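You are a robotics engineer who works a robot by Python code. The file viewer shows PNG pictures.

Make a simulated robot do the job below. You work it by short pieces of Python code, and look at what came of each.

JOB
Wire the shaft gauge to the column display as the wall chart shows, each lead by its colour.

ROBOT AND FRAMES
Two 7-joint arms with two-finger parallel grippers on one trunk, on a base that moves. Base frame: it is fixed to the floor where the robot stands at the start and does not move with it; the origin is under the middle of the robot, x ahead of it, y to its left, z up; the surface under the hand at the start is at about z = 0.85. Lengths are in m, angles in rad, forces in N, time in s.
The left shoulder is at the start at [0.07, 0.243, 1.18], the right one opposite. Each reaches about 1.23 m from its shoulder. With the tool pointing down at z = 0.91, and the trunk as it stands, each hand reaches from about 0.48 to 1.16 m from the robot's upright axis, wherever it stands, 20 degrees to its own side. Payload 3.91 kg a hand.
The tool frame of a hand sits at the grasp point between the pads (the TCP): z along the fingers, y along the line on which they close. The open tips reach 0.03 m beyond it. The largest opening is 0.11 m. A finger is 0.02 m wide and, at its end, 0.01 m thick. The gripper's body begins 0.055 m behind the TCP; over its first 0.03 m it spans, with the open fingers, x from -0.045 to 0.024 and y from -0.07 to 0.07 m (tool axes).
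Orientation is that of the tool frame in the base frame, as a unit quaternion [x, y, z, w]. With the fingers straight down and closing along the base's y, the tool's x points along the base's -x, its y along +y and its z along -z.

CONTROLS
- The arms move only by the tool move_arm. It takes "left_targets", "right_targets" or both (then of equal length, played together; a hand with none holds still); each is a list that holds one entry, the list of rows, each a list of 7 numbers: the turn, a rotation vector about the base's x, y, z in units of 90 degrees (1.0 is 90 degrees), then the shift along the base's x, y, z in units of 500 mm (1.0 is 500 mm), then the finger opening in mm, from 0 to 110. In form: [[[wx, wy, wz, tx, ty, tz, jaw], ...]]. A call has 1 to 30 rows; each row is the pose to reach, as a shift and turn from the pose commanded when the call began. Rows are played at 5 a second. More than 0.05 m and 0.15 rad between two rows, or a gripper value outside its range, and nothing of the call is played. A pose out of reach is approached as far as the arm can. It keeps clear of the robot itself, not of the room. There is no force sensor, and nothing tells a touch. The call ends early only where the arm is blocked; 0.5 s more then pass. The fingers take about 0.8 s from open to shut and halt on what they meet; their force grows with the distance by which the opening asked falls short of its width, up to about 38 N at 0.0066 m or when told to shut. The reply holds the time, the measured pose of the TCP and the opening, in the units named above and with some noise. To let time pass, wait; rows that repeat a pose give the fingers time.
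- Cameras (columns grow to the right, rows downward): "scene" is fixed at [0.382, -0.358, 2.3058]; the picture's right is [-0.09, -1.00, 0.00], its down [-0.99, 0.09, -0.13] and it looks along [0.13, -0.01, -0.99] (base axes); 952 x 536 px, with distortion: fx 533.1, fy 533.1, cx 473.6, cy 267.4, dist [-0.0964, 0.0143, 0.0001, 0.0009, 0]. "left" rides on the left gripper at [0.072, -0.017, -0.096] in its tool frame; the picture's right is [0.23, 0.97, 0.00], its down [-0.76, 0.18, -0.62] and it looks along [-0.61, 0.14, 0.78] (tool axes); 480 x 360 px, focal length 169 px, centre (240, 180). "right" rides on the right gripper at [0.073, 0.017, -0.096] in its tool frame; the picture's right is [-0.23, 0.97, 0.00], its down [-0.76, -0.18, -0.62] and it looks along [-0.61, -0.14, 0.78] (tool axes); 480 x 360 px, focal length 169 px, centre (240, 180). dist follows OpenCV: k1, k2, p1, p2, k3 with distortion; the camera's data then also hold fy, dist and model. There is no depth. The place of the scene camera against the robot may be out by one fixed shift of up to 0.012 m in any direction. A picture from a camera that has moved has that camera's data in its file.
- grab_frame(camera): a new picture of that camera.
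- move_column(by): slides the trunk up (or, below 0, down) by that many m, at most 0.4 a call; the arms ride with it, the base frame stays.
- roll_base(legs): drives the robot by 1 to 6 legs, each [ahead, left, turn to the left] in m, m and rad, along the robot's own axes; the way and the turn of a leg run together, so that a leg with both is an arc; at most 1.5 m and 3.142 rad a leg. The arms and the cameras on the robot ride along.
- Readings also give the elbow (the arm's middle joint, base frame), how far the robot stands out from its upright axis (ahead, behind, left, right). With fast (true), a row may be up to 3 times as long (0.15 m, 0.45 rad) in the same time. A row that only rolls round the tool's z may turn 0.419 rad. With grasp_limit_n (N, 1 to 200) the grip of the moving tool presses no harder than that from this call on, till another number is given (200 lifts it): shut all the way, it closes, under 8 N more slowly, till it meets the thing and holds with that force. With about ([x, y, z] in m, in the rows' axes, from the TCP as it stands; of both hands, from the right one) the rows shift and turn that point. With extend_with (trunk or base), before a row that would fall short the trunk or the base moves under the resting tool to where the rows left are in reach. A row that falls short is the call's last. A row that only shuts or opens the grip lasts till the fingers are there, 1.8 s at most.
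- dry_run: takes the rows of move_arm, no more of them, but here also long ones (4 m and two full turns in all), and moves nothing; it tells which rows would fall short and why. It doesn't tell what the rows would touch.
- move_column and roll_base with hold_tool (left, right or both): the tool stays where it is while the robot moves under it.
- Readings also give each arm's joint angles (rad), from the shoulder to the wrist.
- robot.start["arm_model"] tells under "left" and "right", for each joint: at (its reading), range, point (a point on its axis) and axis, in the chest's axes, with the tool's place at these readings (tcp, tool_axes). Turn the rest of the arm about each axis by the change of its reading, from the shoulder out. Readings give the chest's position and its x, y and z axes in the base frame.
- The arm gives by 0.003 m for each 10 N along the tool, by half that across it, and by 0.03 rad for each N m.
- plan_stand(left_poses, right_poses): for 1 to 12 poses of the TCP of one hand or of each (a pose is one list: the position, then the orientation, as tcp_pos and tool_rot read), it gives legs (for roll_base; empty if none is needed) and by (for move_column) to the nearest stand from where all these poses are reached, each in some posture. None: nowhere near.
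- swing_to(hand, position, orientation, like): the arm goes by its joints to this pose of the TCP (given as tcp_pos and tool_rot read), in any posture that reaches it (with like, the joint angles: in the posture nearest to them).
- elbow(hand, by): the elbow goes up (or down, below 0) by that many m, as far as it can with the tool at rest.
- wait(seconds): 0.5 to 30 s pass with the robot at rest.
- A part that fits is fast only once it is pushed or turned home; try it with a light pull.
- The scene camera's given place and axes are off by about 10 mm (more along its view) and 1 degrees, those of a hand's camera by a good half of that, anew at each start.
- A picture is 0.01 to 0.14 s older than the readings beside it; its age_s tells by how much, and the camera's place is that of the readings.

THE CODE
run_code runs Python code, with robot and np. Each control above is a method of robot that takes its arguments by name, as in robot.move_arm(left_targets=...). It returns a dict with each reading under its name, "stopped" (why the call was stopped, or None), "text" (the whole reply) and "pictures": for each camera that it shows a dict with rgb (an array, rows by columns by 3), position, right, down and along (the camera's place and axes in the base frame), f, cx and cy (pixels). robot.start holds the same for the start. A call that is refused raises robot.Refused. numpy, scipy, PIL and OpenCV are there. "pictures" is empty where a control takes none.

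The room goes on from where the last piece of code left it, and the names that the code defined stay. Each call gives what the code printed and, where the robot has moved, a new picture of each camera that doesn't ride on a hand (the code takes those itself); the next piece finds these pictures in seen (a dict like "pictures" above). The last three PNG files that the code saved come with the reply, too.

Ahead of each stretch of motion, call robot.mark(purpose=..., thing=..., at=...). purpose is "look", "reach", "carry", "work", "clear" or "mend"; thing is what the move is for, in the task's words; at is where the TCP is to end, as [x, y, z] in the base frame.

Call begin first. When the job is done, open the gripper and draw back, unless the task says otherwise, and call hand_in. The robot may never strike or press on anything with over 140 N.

Request:
begin()

```text
The code runs in /workdir/runs/start0.
clock: 0.0
left_tcp_pos: [0.8155, 0.0994, 1.2613]
left_tool_rot: [0.0, 1.0, 0.001, 0.0]
left_gripper_width: 0.1101
left_joint angles: [1.663, 0.511, -1.169, 1.548, 1.642, -2.014, 1.066]
left_elbow: [0.5556, 0.4789, 1.2401]
right_tcp_pos: [0.5818, -0.4587, 1.2281]
right_tool_rot: [0.0, 1.0, -0.001, -0.001]
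right_gripper_width: 0.1103
right_joint angles: [1.588, 1.316, -1.07, 2.073, 1.834, -2.012, 0.817]
right_elbow: [0.2397, -0.7578, 1.1997]
trunk travel left (down, up): [-0.625, 0.315]
robot x, y, heading: [0.0007, 0.0014, 0.001]
stands out: [0.879, 0.27, 0.571, 0.851]
chest position: [0.0097, -0.0031, 1.1784]
chest axes: [[1.0, 0.0, -0.009], [0.0, 1.0, 0.0026], [0.009, -0.0026, 1.0]]
at 0 s; pictures: scene
```

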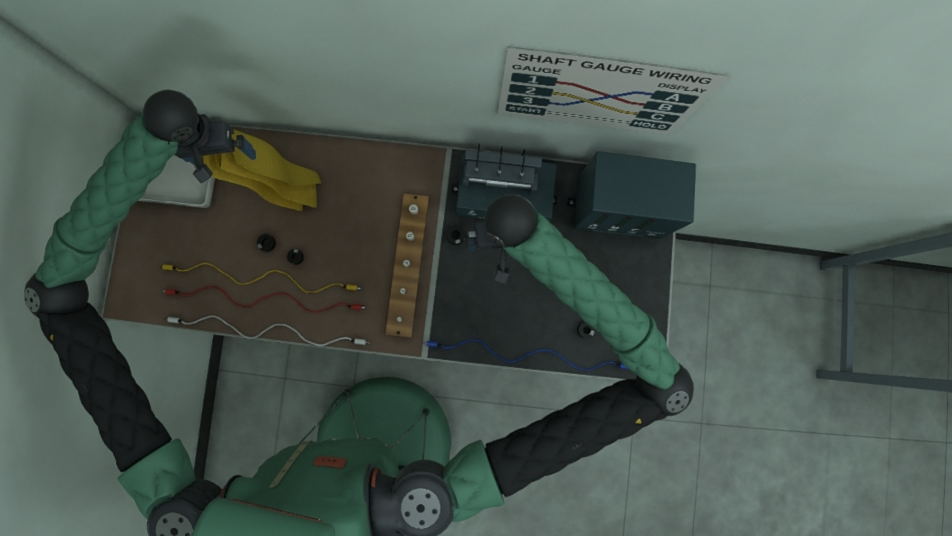

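```python
from PIL import Image
import cv2
print(robot.start.keys())
for k,v in robot.start.items():
    if k not in('pictures',): print(k, v)
P={}
for c in ['scene','left','right']:
    r=robot.grab_frame(camera=c)
    p=r['pictures'][c]; P[c]=p
    print(c,{k:v for k,v in p.items() if k!='rgb'})
im=Image.fromarray(P['scene']['rgb'])
im.crop((400,30,760,400)).resize((1440,1480),Image.LANCZOS).save('a.png')
Image.fromarray(P['left']['rgb']).resize((960,720),Image.LANCZOS).save('l.png')
Image.fromarray(P['right']['rgb']).resize((960,720),Image.LANCZOS).save('r.png')
```

```text
dict_keys(['stopped', 'text', 'clock', 'left_tcp_pos', 'left_tool_rot', 'left_gripper_width', 'left_joint angles', 'left_elbow', 'right_tcp_pos', 'right_tool_rot', 'right_gripper_width', 'right_joint angles', 'right_elbow', 'trunk travel left (down, up)', 'robot x, y, heading', 'stands out', 'chest position', 'chest axes', 'pictures', 'arm_model'])
stopped None
text clock: 0.0
left_tcp_pos: [0.8155, 0.0994, 1.2613]
left_tool_rot: [0.0, 1.0, 0.001, 0.0]
left_gripper_width: 0.1101
left_joint angles: [1.663, 0.511, -1.169, 1.548, 1.642, -2.014, 1.066]
left_elbow: [0.5556, 0.4789, 1.2401]
right_tcp_pos: [0.5818, -0.4587, 1.2281]
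right_tool_rot: [0.0, 1.0, -0.001, -0.001]
right_gripper_width: 0.1103
right_joint angles: [1.588, 1.316, -1.07, 2.073, 1.834, -2.012, 0.817]
right_elbow: [0.2397, -0.7578, 1.1997]
trunk travel left (down, up): [-0.625, 0.315]
robot x, y, heading: [0.0007, 0.0014, 0.001]
stands out: [0.879, 0.27, 0.571, 0.851]
chest position: [0.0097, -0.0031, 1.1784]
chest axes: [[1.0, 0.0, -0.009], [0.0, 1.0, 0.0026], [0.009, -0.0026, 1.0]]
clock 0.0
left_tcp_pos [0.8155, 0.0994, 1.2613]
left_tool_rot [0.0, 1.0, 0.001, 0.0]
left_gripper_width 0.1101
left_joint angles [1.663, 0.511, -1.169, 1.548, 1.642, -2.014, 1.066]
left_elbow [0.5556, 0.4789, 1.2401]
right_tcp_pos [0.5818, -0.4587, 1.2281]
right_tool_rot [0.0, 1.0, -0.001, -0.001]
right_gripper_width 0.1103
right_joint angles [1.588, 1.316, -1.07, 2.073, 1.834, -2.012, 0.817]
right_elbow [0.2397, -0.7578, 1.1997]
trunk travel left (down, up) [-0.625, 0.315]
robot x, y, heading [0.0007, 0.0014, 0.001]
stands out [0.879, 0.27, 0.571, 0.851]
chest position [0.0097, -0.0031, 1.1784]
chest axes [[1.0, 0.0, -0.009], [0.0, 1.0, 0.0026], [0.009, -0.0026, 1.0]]
arm_model {'left': {'at': [1.66382, 0.51225, -1.1692, 1.54741, 1.64201, -2.01359, 1.06657], 'range': [[-1.15192, 2.96706], [-0.40143, 2.56563], [-2.56563, 2.56563], [0.03491, 2.51327], [-2.86234, 2.86234], [-2.00713, 2.00713], [-3.00197, 3.00197]], 'point': [[0.0593, 0.159, 0.0009], [0.0593, 0.2456, 0.0006], [0.2, 0.3252, 0.0148], [0.5435, 0.481, 0.0642], [0.6438, 0.3738, 0.1371], [0.7895, 0.1058, 0.2861], [0.7905, 0.1056, 0.2311]], 'axis': [[0.0, -1.0, 0.0026], [-0.1018, 0.0026, 0.9948], [-0.8671, -0.4903, -0.0875], [0.2843, -0.3431, -0.8953], [-0.4292, 0.7895, -0.4388], [-0.8754, -0.4833, -0.0133], [-0.0173, 0.0037, 0.9998]], 'slides': [False, False, False, False, False, False, False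], 'tcp': [0.7928, 0.1051, 0.0961], 'tool_axes': [[-0.9999, -0.0002, -0.0173], [-0.0002, 1.0, -0.0037], [0.0173, -0.0037, -0.9998]]}, 'right': {'at': [1.58842, 1.31545, -1.07058, 2.07293, 1.83434, -2.01271, 0.81734], 'range': [[-1.15192, 2.96706], [-0.40143, 2.56563], [-2.56563, 2.56563], [0.03491, 2.51327], [-2.86234, 2.86234], [-2.00713, 2.00713], [-3.00197, 3.00197]], 'point': [[0.0593, -0.1528, 0.0017], [0.0593, -0.2394, 0.0019], [0.1003, -0.3964, 0.0034], [0.2269, -0.7544, 0.0255], [0.3477, -0.6763, 0.1043], [0.5552, -0.4519, 0.252], [0.5561, -0.4521, 0.197]], 'axis': [[0.0, -1.0, 0.0026], [0.0266, -0.0026, -0.9996], [0.2524, -0.9676, 0.0093], [-0.4873, -0.1188, 0.8651], [0.6113, 0.661, 0.4351], [0.729, -0.6844, 0.0155], [0.017, -0.0046, -0.9998]], 'slides': [False, False, False, False, False, False, False], 'tcp': [0.5584, -0.4528, 0.062], 'tool_axes': [[-0.9999, 0.0002, -0.017], [0.0003, 1.0, -0.0046], [0.017, -0.0046, -0.9998]]}}
scene {'position': array([ 0.382 , -0.358 ,  2.3058]), 'right': array([-0.0942, -0.9955,  0.    ]), 'down': array([-0.9874,  0.0935, -0.1281]), 'along': array([ 0.1275, -0.0121, -0.9918]), 'f': 533.1, 'cx': 473.6, 'cy': 267.4, 'fy': 533.1, 'dist': array([-0.0964,  0.0143,  0.0001,  0.0009,  0.    ]), 'model': 'radial', 'age_s': 0.042}
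left {'position': array([0.7423, 0.0824, 1.3545]), 'right': array([-2.276e-01,  9.737e-01,  5.000e-04]), 'down': array([0.7632, 0.1781, 0.6212]), 'along': array([ 0.6048,  0.1418, -0.7836]), 'f': 168.9, 'cx': 240.0, 'cy': 180.0, 'age_s': 0.02}
right {'position': array([ 0.5075, -0.4417,  1.3246]), 'right': array([0.2281, 0.9736, 0.0011]), 'down': array([ 0.7616, -0.1791,  0.6228]), 'along': array([ 0.6066, -0.1412, -0.7823]), 'f': 168.9, 'cx': 240.0, 'cy': 180.0, 'age_s': 0.05}
at 0 s; pictures: a.png, l.png, r.png
```

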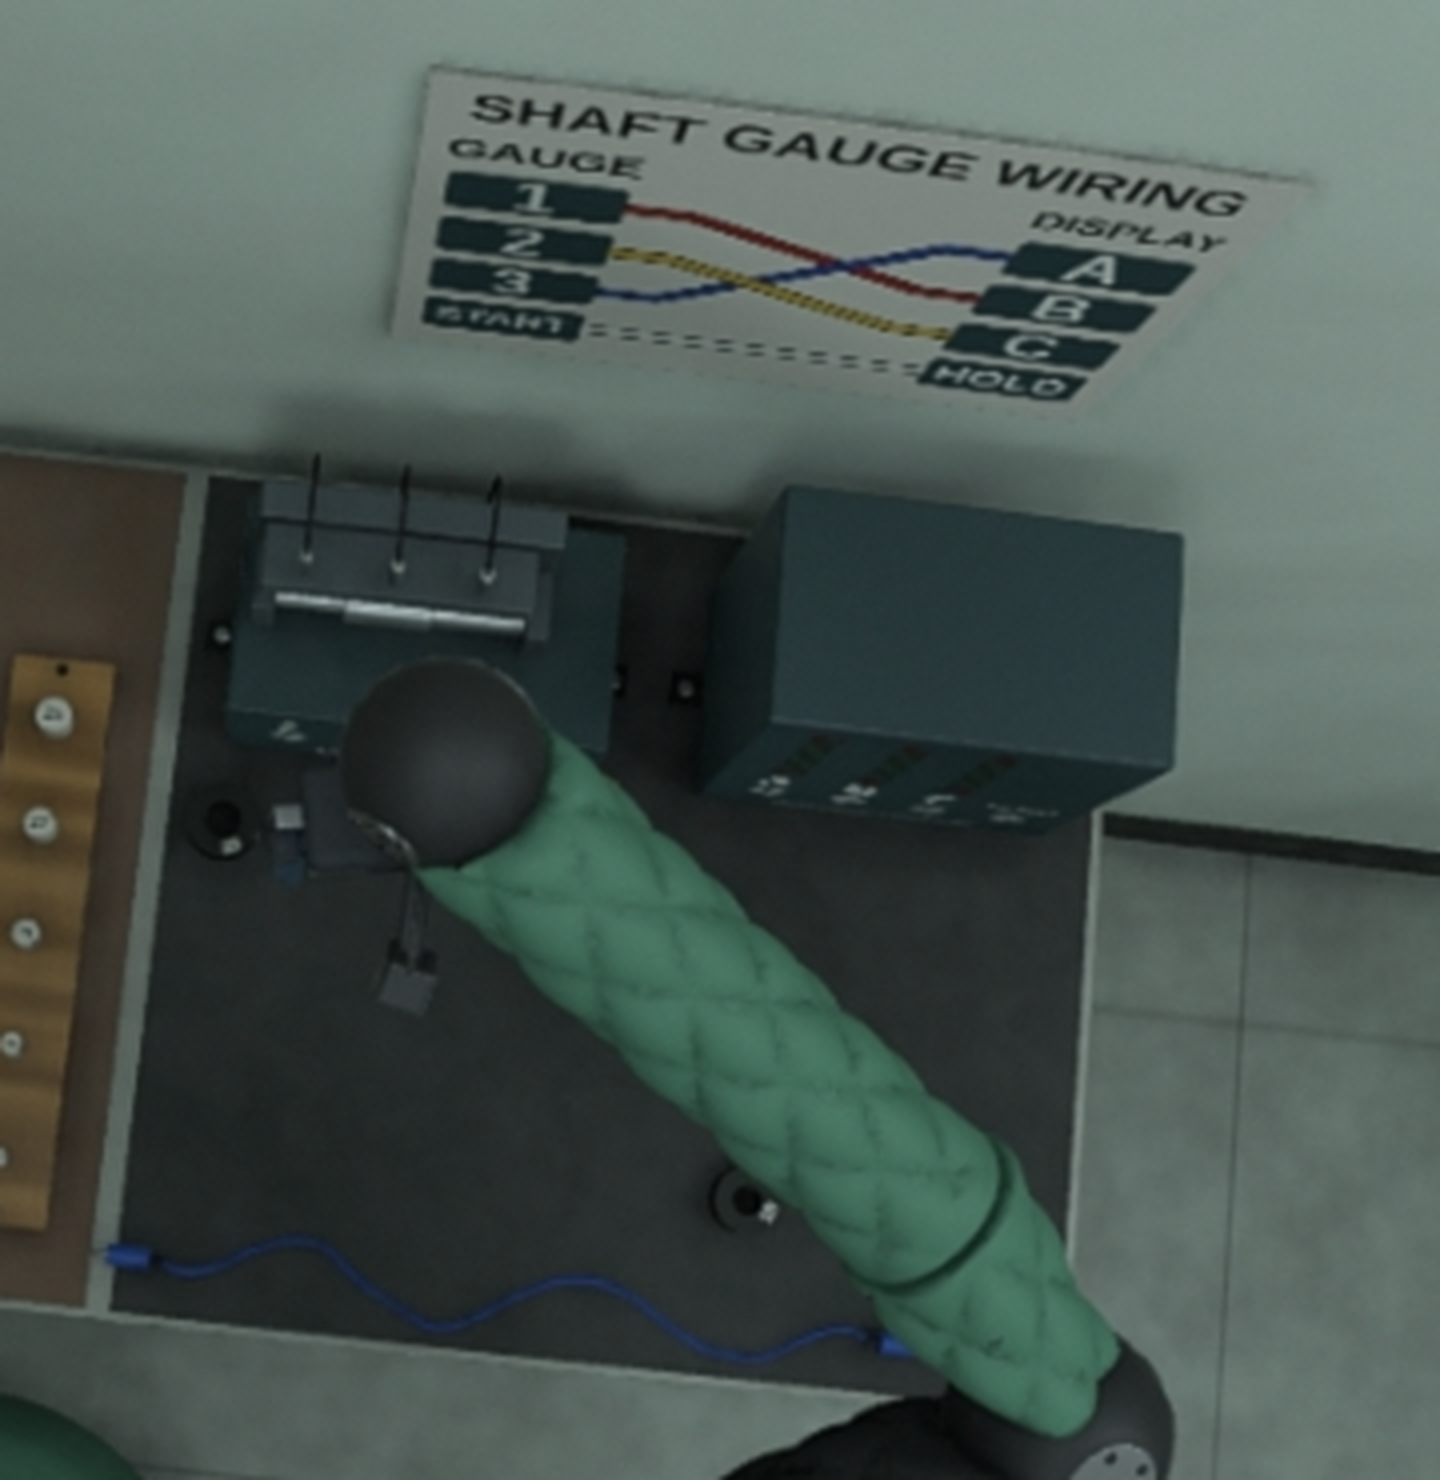

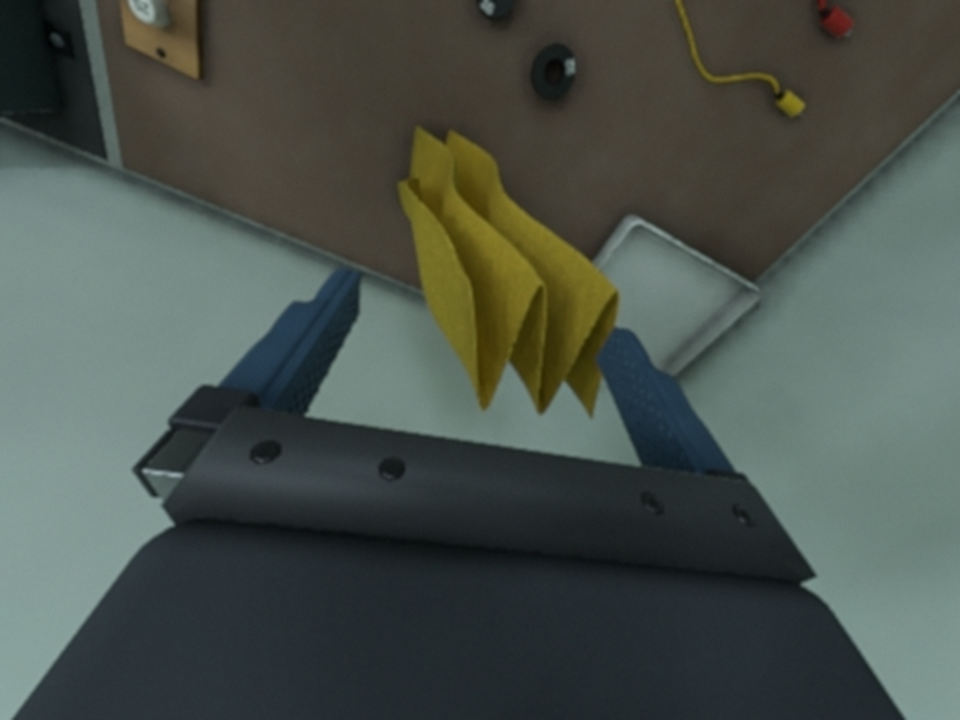

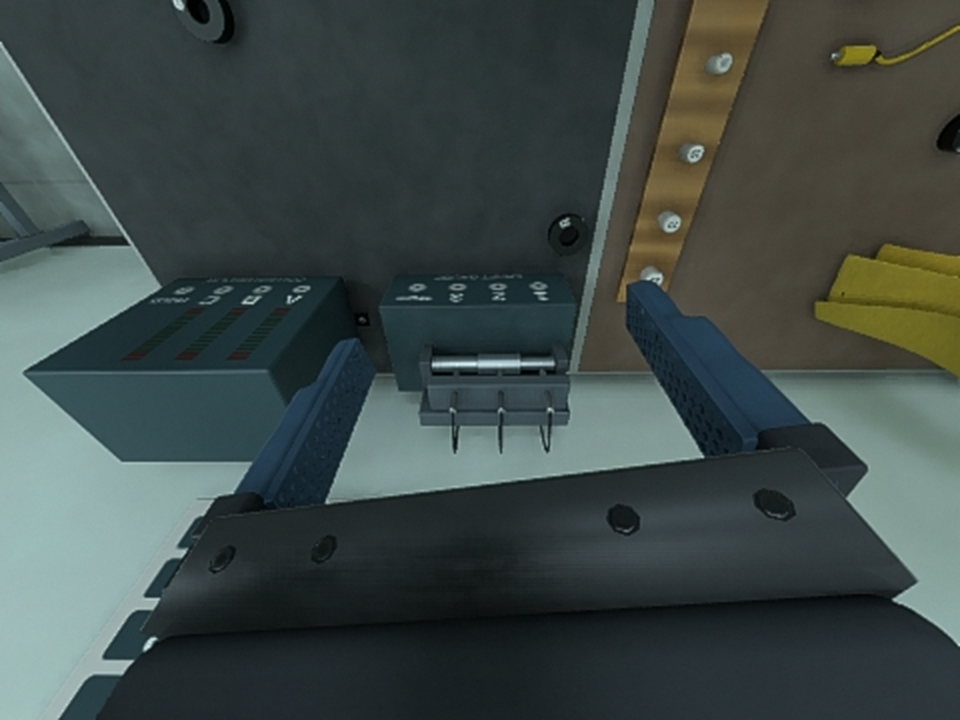

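```python
def avg(c,n=8):
    acc=None
    for i in range(n):
        p=robot.grab_frame(camera=c)['pictures'][c]
        acc=p['rgb'].astype(float) if acc is None else acc+p['rgb']
    p=dict(p); p['rgb']=(acc/n); return p
def show(p,box,s,name,gain=1.0,rot=0,gamma=1.0):
    a=np.clip(255*(np.clip(p['rgb']*gain/255.,0,1))**gamma,0,255).astype(np.uint8)
    im=Image.fromarray(a).crop(box); im=im.resize((int(im.width*s),int(im.height*s)),Image.BICUBIC)
    if rot: im=im.rotate(rot,expand=True)
    im.save(name)
S0=avg('scene',10); R0=avg('right',8); L0=avg('left',8)
show(S0,(490,35,740,145),6,'a.png',1.5)
show(S0,(140,220,460,370),5,'b.png',1.6)
show(R0,(0,110,320,240),5,'c.png',1.6,180)
```

```text
at 0 s; pictures: a.png, b.png, c.png
```

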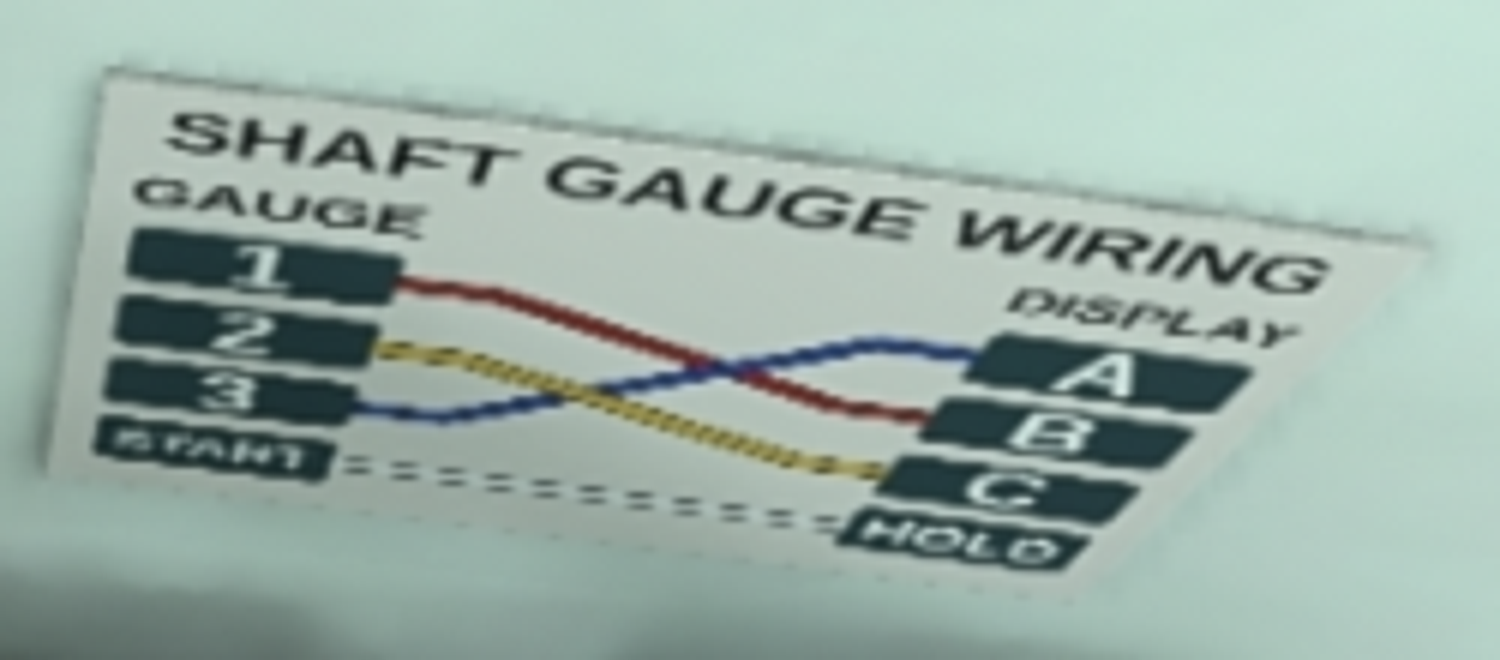

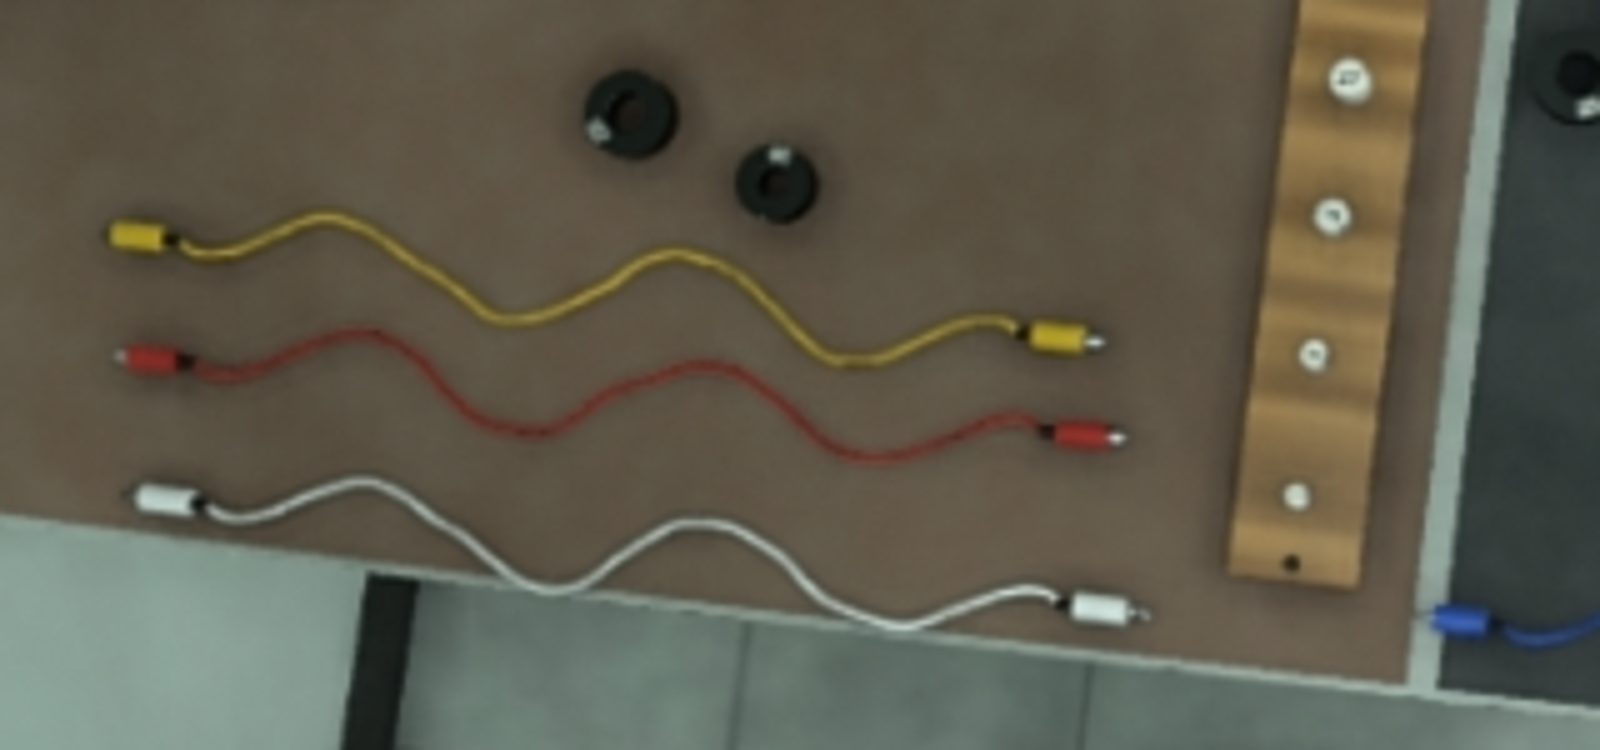

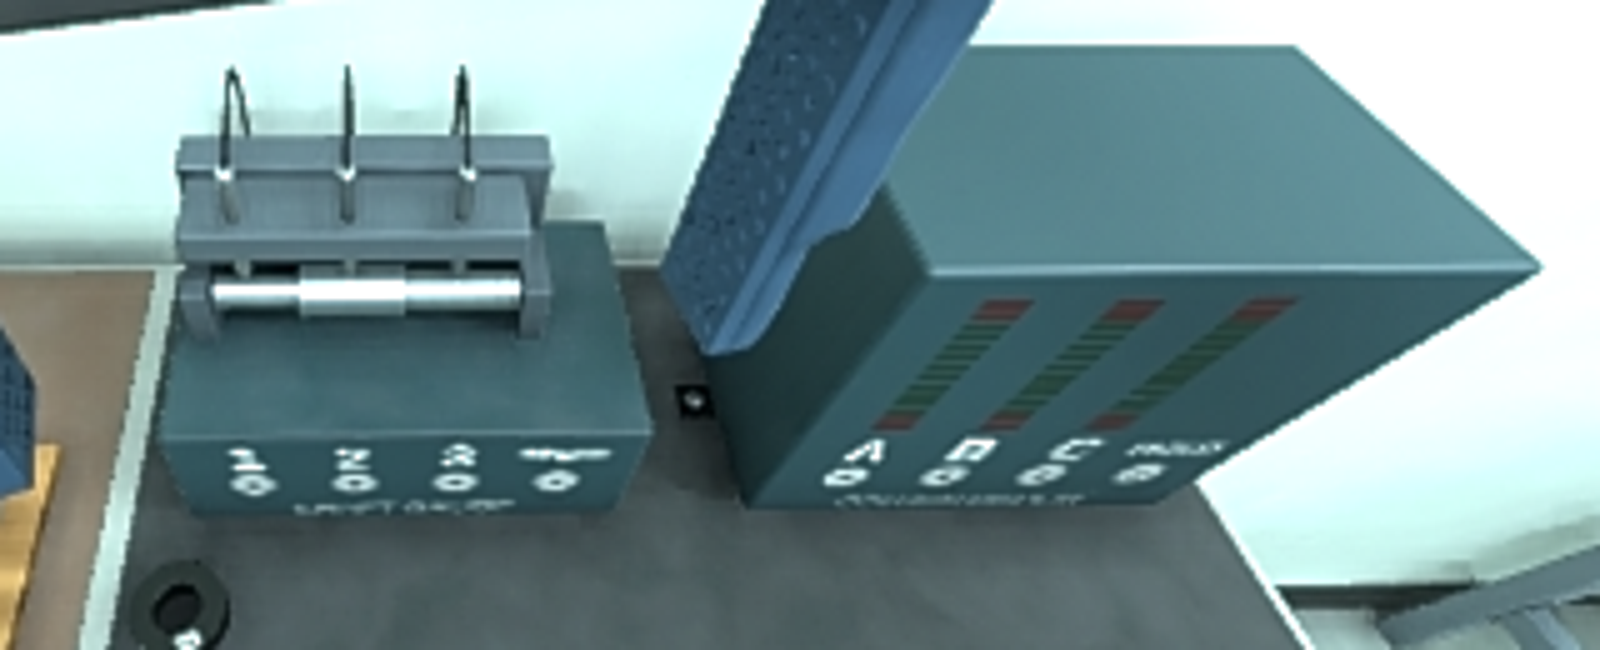

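```python
from scipy.spatial.transform import Rotation as Rot
def ray(p,u,v):
    x=(u-p['cx'])/p['f']; y=(v-p['cy'])/p.get('fy',p['f'])
    if 'dist' in p:
        K=np.array([[p['f'],0,p['cx']],[0,p['fy'],p['cy']],[0,0,1]])
        x,y=cv2.undistortPoints(np.array([[[u,v]]],float),K,np.array(p['dist']))[0,0]
    d=x*np.array(p['right'])+y*np.array(p['down'])+np.array(p['along'])
    return np.array(p['position']),d/np.linalg.norm(d)
def onz(p,u,v,z):
    o,d=ray(p,u,v); return o+d*(z-o[2])/d[2]
def onx(p,u,v,x):
    o,d=ray(p,u,v); return o+d*(x-o[0])/d[0]
def proj(p,X):
    X=np.atleast_2d(X)-p['position']
    c=np.stack([X@p['right'],X@p['down'],X@p['along']],1)
    x=c[:,0]/c[:,2];y=c[:,1]/c[:,2]
    if 'dist' in p:
        k1,k2,p1,p2,k3=p['dist']; r2=x*x+y*y; rad=1+k1*r2+k2*r2*r2
        x,y=x*rad+2*p1*x*y+p2*(r2+2*x*x), y*rad+p1*(r2+2*y*y)+2*p2*x*y
    return np.stack([x*p['f']+p['cx'],y*p.get('fy',p['f'])+p['cy']],1).squeeze()
def tri(obs):
    A=np.zeros((3,3));b=np.zeros(3);rs=[]
    for p,u,v in obs:
        o,d=ray(p,u,v);M=np.eye(3)-np.outer(d,d);A+=M;b+=M@o;rs.append((o,M))
    X=np.linalg.solve(A,b);return X,[round(float(np.linalg.norm(M@(X-o))),4) for o,M in rs]
np.set_printoptions(precision=4,suppress=True)
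def b(u,v): return (140+u/5-0.4,220+v/5-0.4)
for n,uv in dict(yL=(137,237),yR=(1058,338),rL=(153,359),rR=(1083,436),wL=(165,500),wR=(1100,608),bL=(1462,620),ring1=(631,114),ring2=(777,184),ring3=(1578,76),edge1=(0,517),edge2=(1590,706),peg1=(1296,497),board_a=(1228,570),board_b=(1358,586)).items():
    print(n,onz(S0,*b(*uv),0.857))
def a(u,v): return (400+u/4-0.4,30+v/4-0.4)
for n,uv in dict(bR=(900,1345),ring4=(745,1200),tabR=(1100,812),tabR2=(1070,1250),dispFL=(700,792),dispFR=(1045,832),gFL=(232,745)).items():
    print(n,onz(S0,*a(*uv),0.85))
def c(u,v): return (320-u/5-0.5,240-v/5-0.5)
for n,uv in dict(gFL=(195,517),gFR=(615,512),dFL=(747,508),dFR=(1165,503),ring3=(182,607)).items():
    print(n,onz(R0,*c(*uv),0.85))
print(tri([(S0,*a(772,721)),(R0,*c(930,272))]), tri([(S0,*a(1173,767)),(R0,*c(1541,266))]),tri([(S0,*a(685,688)),(R0,*c(694,399))]))
print(tri([(S0,*b(1058,338)),(R0,855/2,55/2)]), tri([(S0,*b(137,237)),(L0,790/2,103/2)]))
show(S0,(90,90,720,400),2.5,'a.png',1.8)
show(R0,(400,0,480,60),12,'b.png',1.5)
show(L0,(360,0,450,80),12,'c.png',1.5)
```

```text
yL [0.6514 0.4901 0.857 ]
yR [ 0.5454 -0.0363  0.857 ]
rL [0.581  0.4819 0.857 ]
rR [ 0.4905 -0.0464  0.857 ]
wL [0.5011 0.477  0.857 ]
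wR [ 0.3966 -0.0491  0.857 ]
bL [ 0.3725 -0.2444  0.857 ]
ring1 [0.6934 0.1973 0.857 ]
ring2 [0.6457 0.1158 0.857 ]
ring3 [ 0.6635 -0.3336  0.857 ]
edge1 [0.4998 0.5764 0.857 ]
edge2 [ 0.3203 -0.309   0.857 ]
peg1 [ 0.4468 -0.1602  0.857 ]
board_a [ 0.4108 -0.1202  0.857 ]
board_b [ 0.3958 -0.1899  0.857 ]
bR [ 0.262  -0.7586  0.85  ]
ring4 [ 0.3701 -0.6642  0.85  ]
tabR [ 0.6142 -0.9482  0.85  ]
tabR2 [ 0.3136 -0.8843  0.85  ]
dispFL [ 0.6541 -0.6668  0.85  ]
dispFR [ 0.6036 -0.9066  0.85  ]
gFL [ 0.7178 -0.345   0.85  ]
gFL [ 0.7405 -0.3719  0.85  ]
gFR [ 0.6863 -0.6165  0.85  ]
dFL [ 0.6706 -0.6944  0.85  ]
dFR [ 0.6161 -0.9405  0.85  ]
ring3 [ 0.6887 -0.3605  0.85  ]
(array([ 0.6447, -0.6586,  1.1071]), [0.0011, 0.0011]) (array([ 0.6044, -0.8999,  1.0869]), [0.005, 0.005]) (array([ 0.7062, -0.6487,  0.937 ]), [0.0027, 0.0027])
(array([ 0.561 , -0.0278,  0.8189]), [0.0112, 0.0112]) (array([0.6604, 0.5219, 0.7698]), [0.0175, 0.0175])
at 0 s; pictures: a.png, b.png, c.png
```

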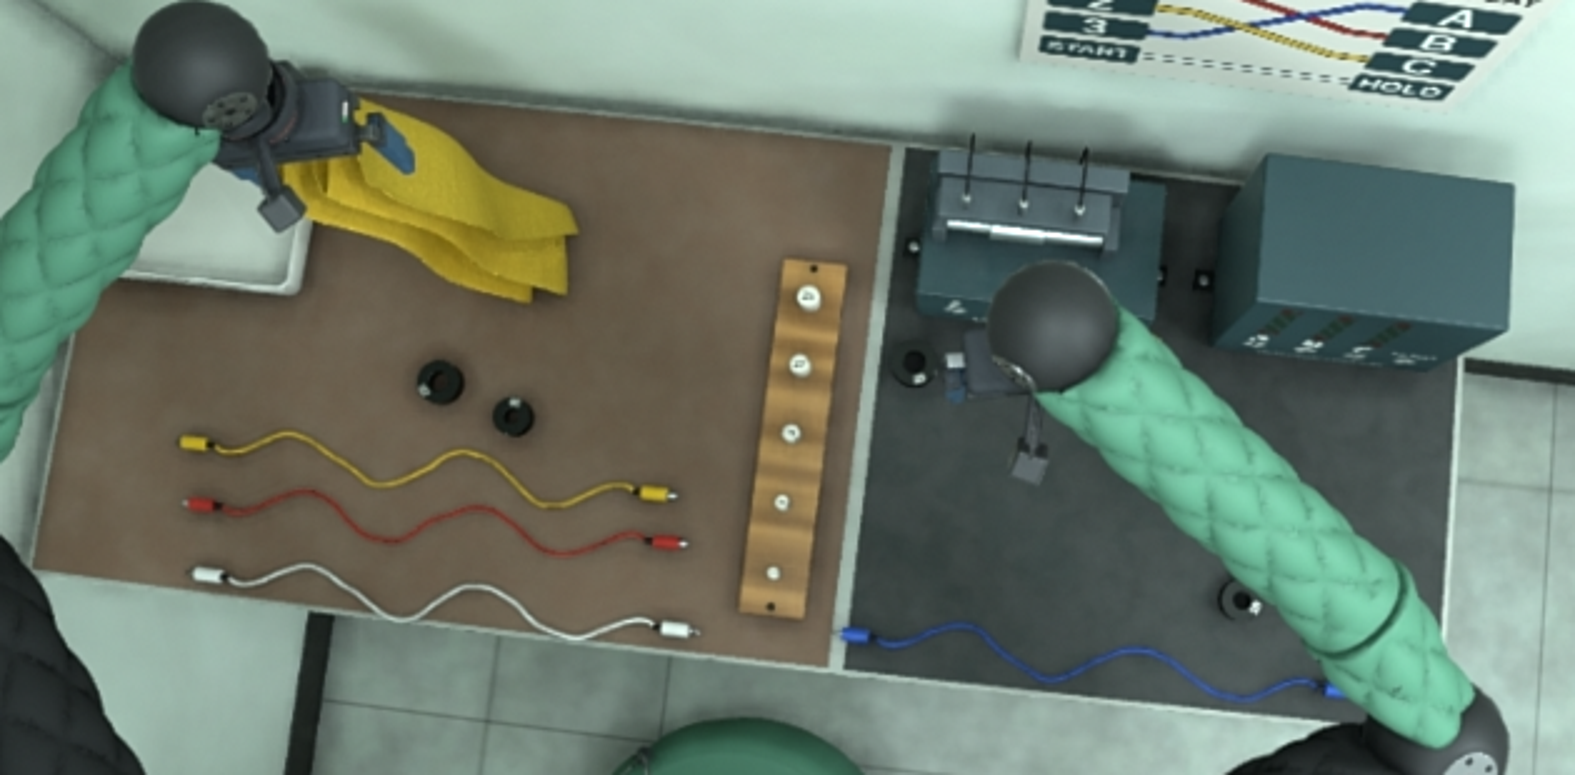

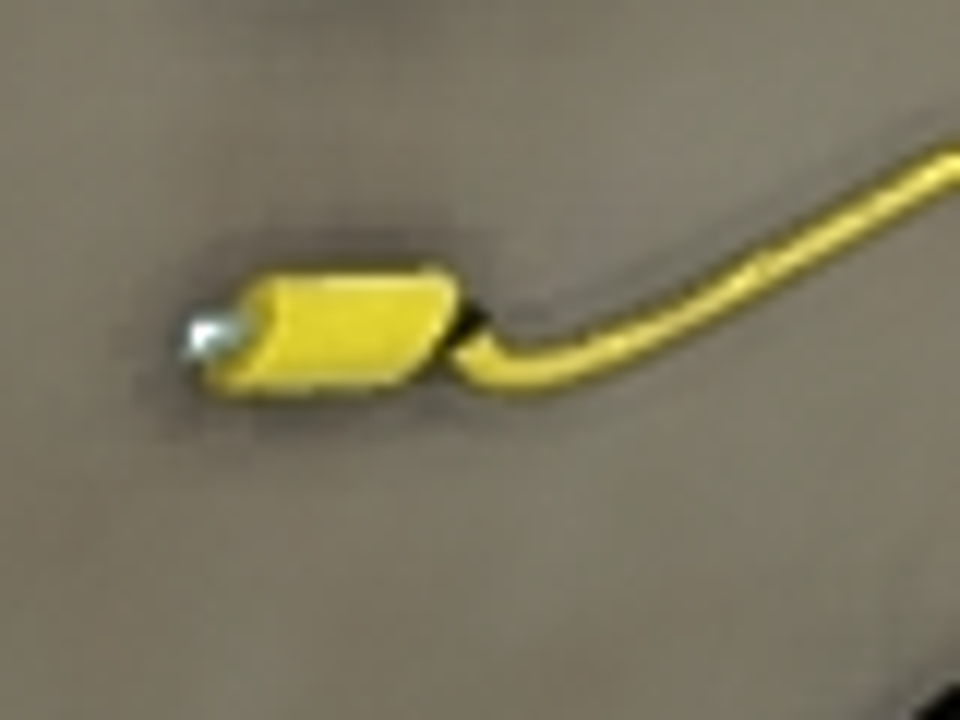

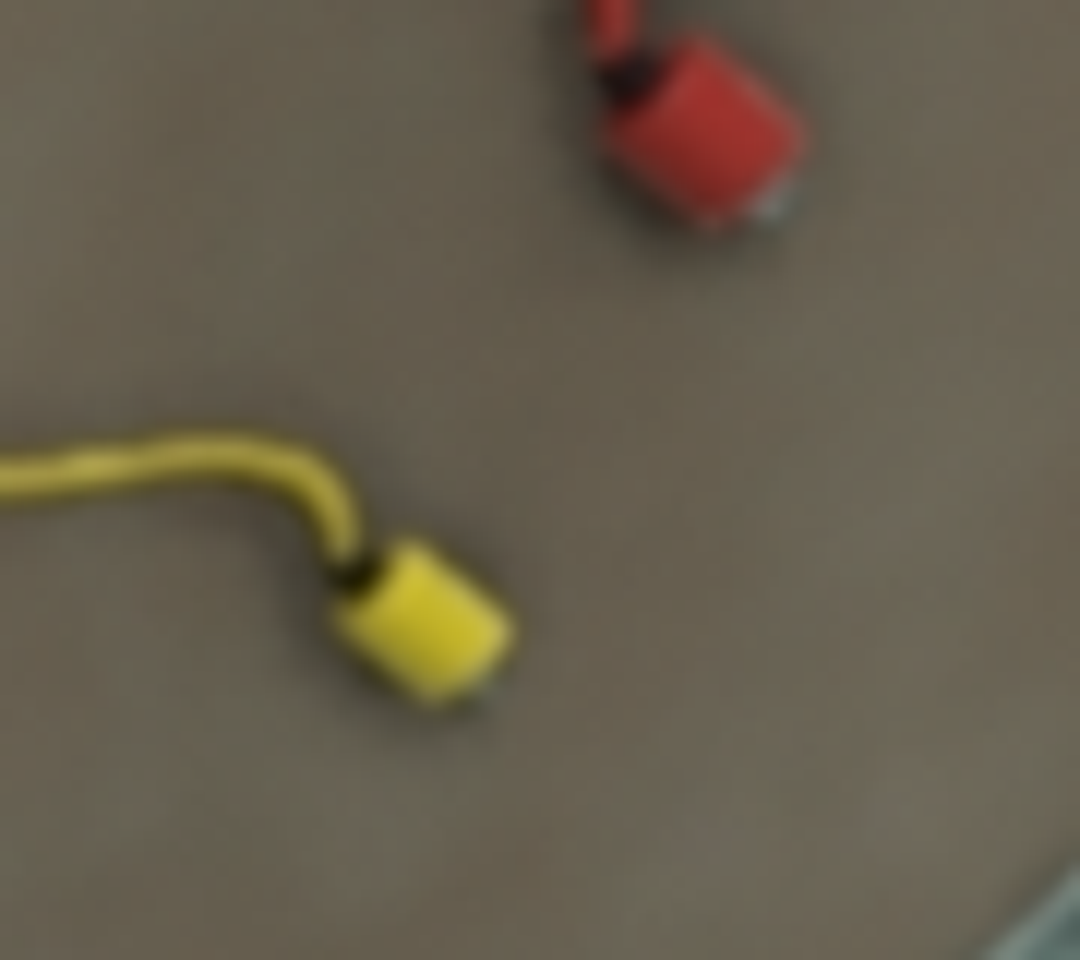

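```python
TH=np.radians(-12.3)
U=np.array([np.cos(TH),np.sin(TH),0]);V=np.array([-np.sin(TH),np.cos(TH),0]);Z=np.array([0,0,1.])
def uv(X): X=np.array(X); return np.array([X@U,X@V,X[2]])
def W(u,v,z): return u*U+v*V+z*Z
for n,(px,z) in dict(w1=((224,338),0),w2=((208,460),0),bw1=((680,240),0),bw2=((820,257),0),tFL=((104,318),.85),tFR=((667,378),.85),tBR=((675,236),.85),tBm=((447,149),.85),baseF=((385,377),0.3),other=((820,375),0.0)).items():
    print(n,uv(onz(S0,*px,z)))
AM=robot.start['arm_model']
def fk(h,q):
    m=AM[h];R=np.eye(3);t=np.zeros(3);pts=[];axs=[]
    for i in range(7):
        p=np.array(m['point'][i]);a=np.array(m['axis'][i]);a=a/np.linalg.norm(a)
        pts.append(R@p+t);axs.append(R@a)
        Ri=Rot.from_rotvec(a*(q[i]-m['at'][i])).as_matrix()
        t=t+R@(p-Ri@p);R=R@Ri
    return R@np.array(m['tcp'])+t,R@np.array(m['tool_axes']).T,np.array(pts),np.array(axs)
for h in ['left','right']:
    p,R,pts,axs=fk(h,np.zeros(7));print(h,p,'\n',R,'\n',pts,'\n',axs)
print(robot.start['arm_model'].keys())
import inspect
print([m for m in dir(robot) if not m.startswith('_')])
```

```text
w1 [0.3032 0.8183 0.    ]
w2 [-0.2263  0.8073  0.    ]
bw1 [ 0.9776 -1.1301  0.    ]
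bw2 [ 0.9819 -1.7922  0.    ]
tFL [0.3644 0.7866 0.85  ]
tFR [ 0.3977 -0.8052  0.85  ]
tBR [ 0.7925 -0.7974  0.85  ]
tBm [ 0.9648 -0.1297  0.85  ]
baseF [0.2588 0.0407 0.3   ]
other [ 0.4515 -1.8162  0.    ]
left [ 0.0705  0.2424 -1.2293] 
 [[-1.     -0.0001  0.009 ]
 [-0.0001  1.     -0.0027]
 [-0.009  -0.0027 -0.9999]] 
 [[ 0.0593  0.159   0.0009]
 [ 0.0592  0.2456  0.0007]
 [ 0.0607  0.2452 -0.1616]
 [ 0.1013  0.2442 -0.5398]
 [ 0.0657  0.2438 -0.6998]
 [ 0.0688  0.2428 -1.0393]
 [ 0.0693  0.2427 -1.0943]] 
 [[ 0.     -1.      0.0026]
 [ 1.      0.      0.009 ]
 [-0.009   0.0027  1.    ]
 [ 0.     -1.      0.0027]
 [-0.0089  0.0027  1.    ]
 [ 0.     -1.      0.0027]
 [-0.009   0.0027  1.    ]]
right [ 0.0704 -0.2427 -1.2281] 
 [[-1.     -0.      0.009 ]
 [-0.0001  1.     -0.0027]
 [-0.009  -0.0027 -0.9999]] 
 [[ 0.0593 -0.1528  0.0017]
 [ 0.0593 -0.2394  0.0019]
 [ 0.0607 -0.2398 -0.1603]
 [ 0.1013 -0.2408 -0.5385]
 [ 0.0656 -0.2412 -0.6986]
 [ 0.0687 -0.2421 -1.0381]
 [ 0.0692 -0.2422 -1.0931]] 
 [[ 0.     -1.      0.0026]
 [-1.     -0.     -0.009 ]
 [ 0.009  -0.0027 -1.    ]
 [-0.     -1.      0.0027]
 [ 0.009  -0.0027 -1.    ]
 [-0.0001 -1.      0.0027]
 [ 0.009  -0.0027 -1.    ]]
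dict_keys(['left', 'right'])
['Refused', 'start']
at 0 s; pictures: none, as the robot has not moved
```

```python
def onplane(p,u_,v_,n,d0):
    o,d=ray(p,u_,v_); return o+d*(d0-o@n)/(d@n)
socks=dict(g1=(253,485),g2=(354,483),g3=(455,482),gS=(556,482),dA=(845,477),dB=(941,476),dC=(1038,475),dH=(1134,474))
for n,px in socks.items(): print(n,uv(onplane(R0,*c(*px),U,0.802)))
for n,px in dict(gFL=(195,517),gFR=(615,512),dFL=(747,508),dFR=(1165,503),ring3=(182,607)).items(): print(n,uv(onz(R0,*c(*px),0.85)))
for n,px in dict(gTL=(160,436),gTR=(651,433),dTL=(930,272),dTR=(1541,266)).items(): print(n,uv(onplane(R0,*c(*px),U,0.802)))
def toolR(yaw,tilt):
    f=np.array([np.cos(yaw),np.sin(yaw),0]);z=np.sin(tilt)*f-np.cos(tilt)*Z;x=-np.cos(tilt)*f-np.sin(tilt)*Z
    return np.stack([x,np.cross(z,x),z],1)
from scipy.optimize import least_squares
def ik(h,pos,R,q0,stand=(0,0,0),dz=0,wq=0.02,qref=None):
    Rb=Rot.from_rotvec([0,0,stand[2]]).as_matrix();o=np.array([stand[0],stand[1],0])+Rb@np.array([0.015,-0.003,1.172+dz])
    pc=Rb.T@(pos-o);Rc=Rb.T@R;rg=np.array(AM[h]['range'])
    qref=q0 if qref is None else qref
    def f(q):
        p,Rr,_,_=fk(h,q);return np.r_[p-pc,0.3*Rot.from_matrix(Rr@Rc.T).as_rotvec(),wq*(q-qref)*0.1]
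    s=least_squares(f,np.clip(q0,rg[:,0]+1e-3,rg[:,1]-1e-3),bounds=(rg[:,0],rg[:,1]),max_nfev=40)
    p,Rr,pts,_=fk(h,s.x)
    return s.x,np.linalg.norm(s.fun[:6]),(Rb@pts.T).T+o
TILT=np.radians(30)
def gp(u,v,z,yaw):
    R=toolR(TH+np.radians(yaw),TILT);return W(u,v,z)-0.025*R[:,2],R
keys={'left':dict(bL=gp(.416,-.17,.858,90),yL=gp(.55,.6,.858,90),wL=gp(.41,.56,.858,90),g1=gp(.785,-.255,.9,0),gS=gp(.785,-.4,.9,0)),
'right':dict(bR=gp(.418,-.69,.858,-90),yR=gp(.55,.06,.858,-90),wR=gp(.41,.02,.858,-90),dA=gp(.785,-.585,.9,0),dH=gp(.785,-.73,.9,0))}
for stand,dz in [((0,0,0),0),((0,0,0),0.25),((-0.25,0,0),0),((-0.25,0,0),0.2)]:
    print(stand,dz)
    for h in keys:
        for n,(p,R) in keys[h].items():
            q,e,pts=ik(h,p,R,np.array(AM[h]['at']),stand,dz)
            print('  ',n,np.round(q,2),round(e,4),'elbow',np.round(uv(pts[3]),2))
```

```text
g1 [ 0.802  -0.2459  0.8925]
g2 [ 0.802  -0.3021  0.8932]
g3 [ 0.802  -0.3583  0.8926]
gS [ 0.802  -0.4149  0.8907]
dA [ 0.802  -0.5769  0.8917]
dB [ 0.802  -0.6313  0.8911]
dC [ 0.802  -0.6864  0.8906]
dH [ 0.802  -0.7411  0.8901]
gFL [ 0.8027 -0.2056  0.85  ]
gFR [ 0.8019 -0.4561  0.85  ]
dFL [ 0.8031 -0.5356  0.85  ]
dFR [ 0.8023 -0.7876  0.85  ]
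ring3 [ 0.7497 -0.2055  0.85  ]
gTL [ 0.802  -0.2067  0.9487]
gTR [ 0.802  -0.4555  0.9447]
dTL [ 0.802  -0.5365  1.0701]
dTR [ 0.802  -0.7815  1.069 ]
(0, 0, 0) 0
   bL [ 1.33 -0.19 -1.68  1.79  1.41 -2.01  3.  ] 0.1303 elbow [0.55 0.23 1.05]
   yL [ 1.19  1.18 -1.39  2.07  0.95 -1.82  2.21] 0.0 elbow [0.14 0.78 1.09]
   wL [ 1.18  1.35 -1.47  2.38  0.95 -1.83  2.37] 0.0 elbow [0.05 0.79 1.12]
   g1 [ 1.4  -0.18 -1.57  1.43  0.89 -1.49  1.42] 0.0 elbow [0.56 0.23 1.09]
   gS [ 1.39 -0.4  -1.57  1.19  0.88 -1.43  1.4 ] 0.0272 elbow [0.54 0.11 1.09]
   bR [ 1.53  2.16 -1.87  2.32  0.88 -1.55  2.04] 0.0 elbow [-0.04 -0.74  1.17]
   yR [ 1.28  0.54 -1.53  2.04  1.35 -2.01  3.  ] 0.105 elbow [ 0.63 -0.36  1.04]
   wR [ 1.02  0.69 -1.37  2.35  1.21 -2.01  3.  ] 0.1677 elbow [ 0.56 -0.45  0.95]
   dA [ 1.29  1.68 -1.5   1.9   1.27 -0.91  0.54] 0.0 elbow [ 0.22 -0.76  1.18]
   dH [ 1.34  1.74 -1.56  1.66  1.5  -0.85  0.18] 0.0 elbow [ 0.19 -0.76  1.19]
(0, 0, 0) 0.25
   bL [ 0.78 -0.1  -1.7   1.63  0.77 -2.01  3.  ] 0.061 elbow [0.41 0.24 1.04]
   yL [ 0.9   1.04 -1.48  1.83  0.7  -1.54  2.3 ] 0.0 elbow [0.16 0.74 1.24]
   wL [ 0.83  1.19 -1.57  2.11  0.61 -1.57  2.48] 0.0 elbow [0.09 0.77 1.26]
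   g1 [ 1.13 -0.22 -1.74  1.22  0.66 -1.26  1.43] 0.0 elbow [0.51 0.2  1.2 ]
   gS [ 0.97 -0.4  -1.57  1.01  0.47 -1.26  1.31] 0.0384 elbow [0.46 0.1  1.15]
   bR [ 1.14  1.77 -2.13  2.06  0.63 -1.11  2.57] 0.0001 elbow [ 0.16 -0.76  1.44]
   yR [ 0.75  0.46 -1.38  1.83  0.79 -2.01  3.  ] 0.0398 elbow [ 0.51 -0.35  1.07]
   wR [ 0.46  0.55 -1.28  2.1   0.58 -2.01  3.  ] 0.0803 elbow [ 0.4  -0.42  1.  ]
   dA [ 0.94  1.5  -1.58  1.7   0.97 -0.52  0.81] 0.0 elbow [ 0.3  -0.73  1.38]
   dH [ 0.96  1.54 -1.64  1.46  1.48 -0.39  0.24] 0.0 elbow [ 0.28 -0.74  1.39]
(-0.25, 0, 0) 0
   bL [ 1.41 -0.12 -1.67  1.51  1.35 -2.01  2.99] 0.0 elbow [0.31 0.21 1.09]
   yL [ 1.31  0.82 -1.41  1.42  0.91 -1.71  1.93] 0.0 elbow [0.07 0.64 1.08]
   wL [ 1.22  1.02 -1.38  1.83  0.93 -1.81  2.11] 0.0 elbow [-0.03  0.7   1.07]
   g1 [ 1.45 -0.38 -1.58  0.62  1.09 -1.16  0.89] 0.0001 elbow [0.3  0.07 1.12]
   gS [ 1.43 -0.4  -1.57  0.76  1.   -1.09  1.04] 0.085 elbow [0.3  0.06 1.11]
   bR [ 1.22  1.65 -1.51  1.98  1.05 -1.6   2.18] 0.0 elbow [-0.01 -0.8   1.18]
   yR [ 1.4   0.35 -1.58  1.5   1.31 -2.01  2.92] 0.0 elbow [ 0.41 -0.31  1.09]
   wR [ 1.36  0.48 -1.58  1.84  1.36 -2.01  3.  ] 0.0521 elbow [ 0.4  -0.38  1.07]
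   dA [ 1.22  1.21 -1.27  1.34  1.27 -1.04  0.39] 0.0 elbow [ 0.19 -0.71  1.11]
   dH [ 1.21  1.25 -1.25  1.11  1.44 -0.99  0.07] 0.0 elbow [ 0.18 -0.72  1.12]
(-0.25, 0, 0) 0.2
   bL [ 1.02 -0.13 -1.6   1.34  0.88 -2.    2.82] 0.0 elbow [0.24 0.19 1.1 ]
   yL [ 1.12  0.73 -1.47  1.24  0.82 -1.48  1.98] 0.0 elbow [0.09 0.61 1.19]
   wL [ 1.02  0.94 -1.44  1.66  0.77 -1.58  2.17] 0.0 elbow [-0.02  0.67  1.19]
   g1 [ 1.21 -0.4  -1.57  0.51  0.88 -0.96  0.89] 0.0216 elbow [0.27 0.06 1.21]
   gS [ 1.18 -0.4  -1.57  0.68  0.76 -0.94  1.05] 0.1073 elbow [0.27 0.05 1.19]
   bR [ 0.95  1.49 -1.59  1.81  0.91 -1.32  2.35] 0.0 elbow [ 0.06 -0.78  1.33]
   yR [ 1.07  0.29 -1.45  1.32  0.95 -1.93  2.8 ] 0.0 elbow [ 0.36 -0.29  1.13]
   wR [ 0.97  0.42 -1.45  1.7   0.97 -2.01  3.  ] 0.0126 elbow [ 0.33 -0.37  1.09]
   dA [ 1.02  1.11 -1.33  1.19  1.24 -0.76  0.4 ] 0.0 elbow [ 0.21 -0.68  1.24]
   dH [ 0.98  1.13 -1.25  0.93  1.51 -0.74 -0.01] 0.0 elbow [ 0.2  -0.69  1.24]
at 0 s; pictures: none, as the robot has not moved
```

```python
import time
keys={'left':dict(bL=gp(.42,-.17,.858,90),yL=gp(.55,.6,.858,90),wL=gp(.41,.56,.858,90),g1=gp(.785,-.246,.892,0),gS=gp(.785,-.415,.892,0)),
'right':dict(bR=gp(.418,-.69,.858,-90),yR=gp(.55,.06,.858,-90),wR=gp(.41,.02,.858,-90),dA=gp(.785,-.577,.892,0),dH=gp(.785,-.741,.892,0))}
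def ikfast(h,pos,R,q0,stand,dz,iters=40):
    Rb=Rot.from_rotvec([0,0,stand[2]]).as_matrix();o=np.array([stand[0],stand[1],0])+Rb@np.array([0.015,-0.003,1.172+dz])
    pc=Rb.T@(pos-o);Rc=Rb.T@R;rg=np.array(AM[h]['range']);q=np.array(q0,float);mid=rg.mean(1);half=(rg[:,1]-rg[:,0])/2
    for i in range(iters):
        p,Rr,pts,ax=fk(h,q)
        e=np.r_[pc-p,0.3*Rot.from_matrix(Rc@Rr.T).as_rotvec()]
        J=np.vstack([np.cross(ax,p-pts).T,0.3*ax.T])
        Ji=J.T@np.linalg.inv(J@J.T+1e-4*np.eye(6))
        g=np.exp(-(q-rg[:,0])/0.2)-np.exp(-(rg[:,1]-q)/0.2)
        dq=Ji@e+(np.eye(7)-Ji@J)@(np.clip(g,-3,3)*0.4)
        q=q+dq*min(1,0.4/np.abs(dq).max())
    p,Rr,pts,ax=fk(h,q)
    return q,np.linalg.norm(pc-p),np.min(np.minimum(q-rg[:,0],rg[:,1]-q)),(Rb@pts.T).T+o
t0=time.time();res=[]
for u0 in (-0.1,-0.2,-0.3):
  for v0 in (-0.1,-0.2):
    for hd in (-12,):
      for dz in (0.1,0.25):
        st=tuple(W(u0,v0,0)[:2])+(np.radians(hd),);row=[]
        for h in keys:
            for n,(p,R) in keys[h].items():
                q,e,m,pts=ikfast(h,p,R,AM[h]['at'],st,dz,25)
                row.append('%s:%s'%(n,('%.2f'%m if e<0.005 else 'X'))+('(%.2f)'%uv(pts[3])[1] if n in('yL','wL') else ''))
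        print(u0,v0,hd,dz,' '.join(row))
print(time.time()-t0)
```

```text
-0.1 -0.1 -12 0.1 bL:-0.36 yL:0.52(0.66) wL:0.41(0.68) g1:0.60 gS:0.28 bR:0.35 yR:-0.13 wR:-0.41 dA:0.88 dH:1.07
-0.1 -0.1 -12 0.25 bL:-0.11 yL:0.70(0.64) wL:0.59(0.67) g1:0.55 gS:0.23 bR:0.50 yR:0.03 wR:-0.13 dA:1.03 dH:1.16
-0.1 -0.2 -12 0.1 bL:-0.27 yL:0.63(0.57) wL:0.55(0.59) g1:0.71 gS:0.47 bR:0.27 yR:-0.10 wR:-0.40 dA:0.81 dH:0.94
-0.1 -0.2 -12 0.25 bL:-0.07 yL:0.82(0.55) wL:0.72(0.58) g1:0.73 gS:0.43 bR:0.39 yR:0.06 wR:-0.13 dA:0.96 dH:1.09
-0.2 -0.1 -12 0.1 bL:-0.16 yL:0.52(0.63) wL:0.48(0.67) g1:0.51 gS:0.15 bR:0.40 yR:0.07 wR:-0.18 dA:1.02 dH:1.10
-0.2 -0.1 -12 0.25 bL:0.01 yL:0.69(0.60) wL:0.65(0.65) g1:0.44 gS:-0.00 bR:0.57 yR:0.18 wR:-0.01 dA:1.15 dH:0.91
-0.2 -0.2 -12 0.1 bL:-0.11 yL:0.62(0.54) wL:0.60(0.58) g1:0.68 gS:0.38 bR:0.32 yR:0.12 wR:-0.19 dA:0.96 dH:1.06
-0.2 -0.2 -12 0.25 bL:0.04 yL:0.80(0.51) wL:0.78(0.56) g1:0.61 gS:0.30 bR:0.44 yR:0.12 wR:-0.00 dA:1.15 dH:1.08
-0.3 -0.1 -12 0.1 bL:0.01 yL:0.55(0.58) wL:0.48(0.64) g1:0.33 gS:X bR:0.41 yR:0.28 wR:-0.02 dA:0.95 dH:0.64
-0.3 -0.1 -12 0.25 bL:0.12 yL:0.71(0.54) wL:0.65(0.61) g1:0.12 gS:X bR:0.57 yR:0.21 wR:0.10 dA:0.72 dH:0.20
-0.3 -0.2 -12 0.1 bL:0.04 yL:0.64(0.49) wL:0.58(0.55) g1:0.52 gS:0.14 bR:0.35 yR:0.05 wR:0.00 dA:1.00 dH:0.86
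-0.3 -0.2 -12 0.25 bL:0.15 yL:0.82(0.44) wL:0.76(0.53) g1:0.42 gS:X bR:0.47 yR:X wR:0.13 dA:0.83 dH:0.60
2.393608808517456
at 0 s; pictures: none, as the robot has not moved
```

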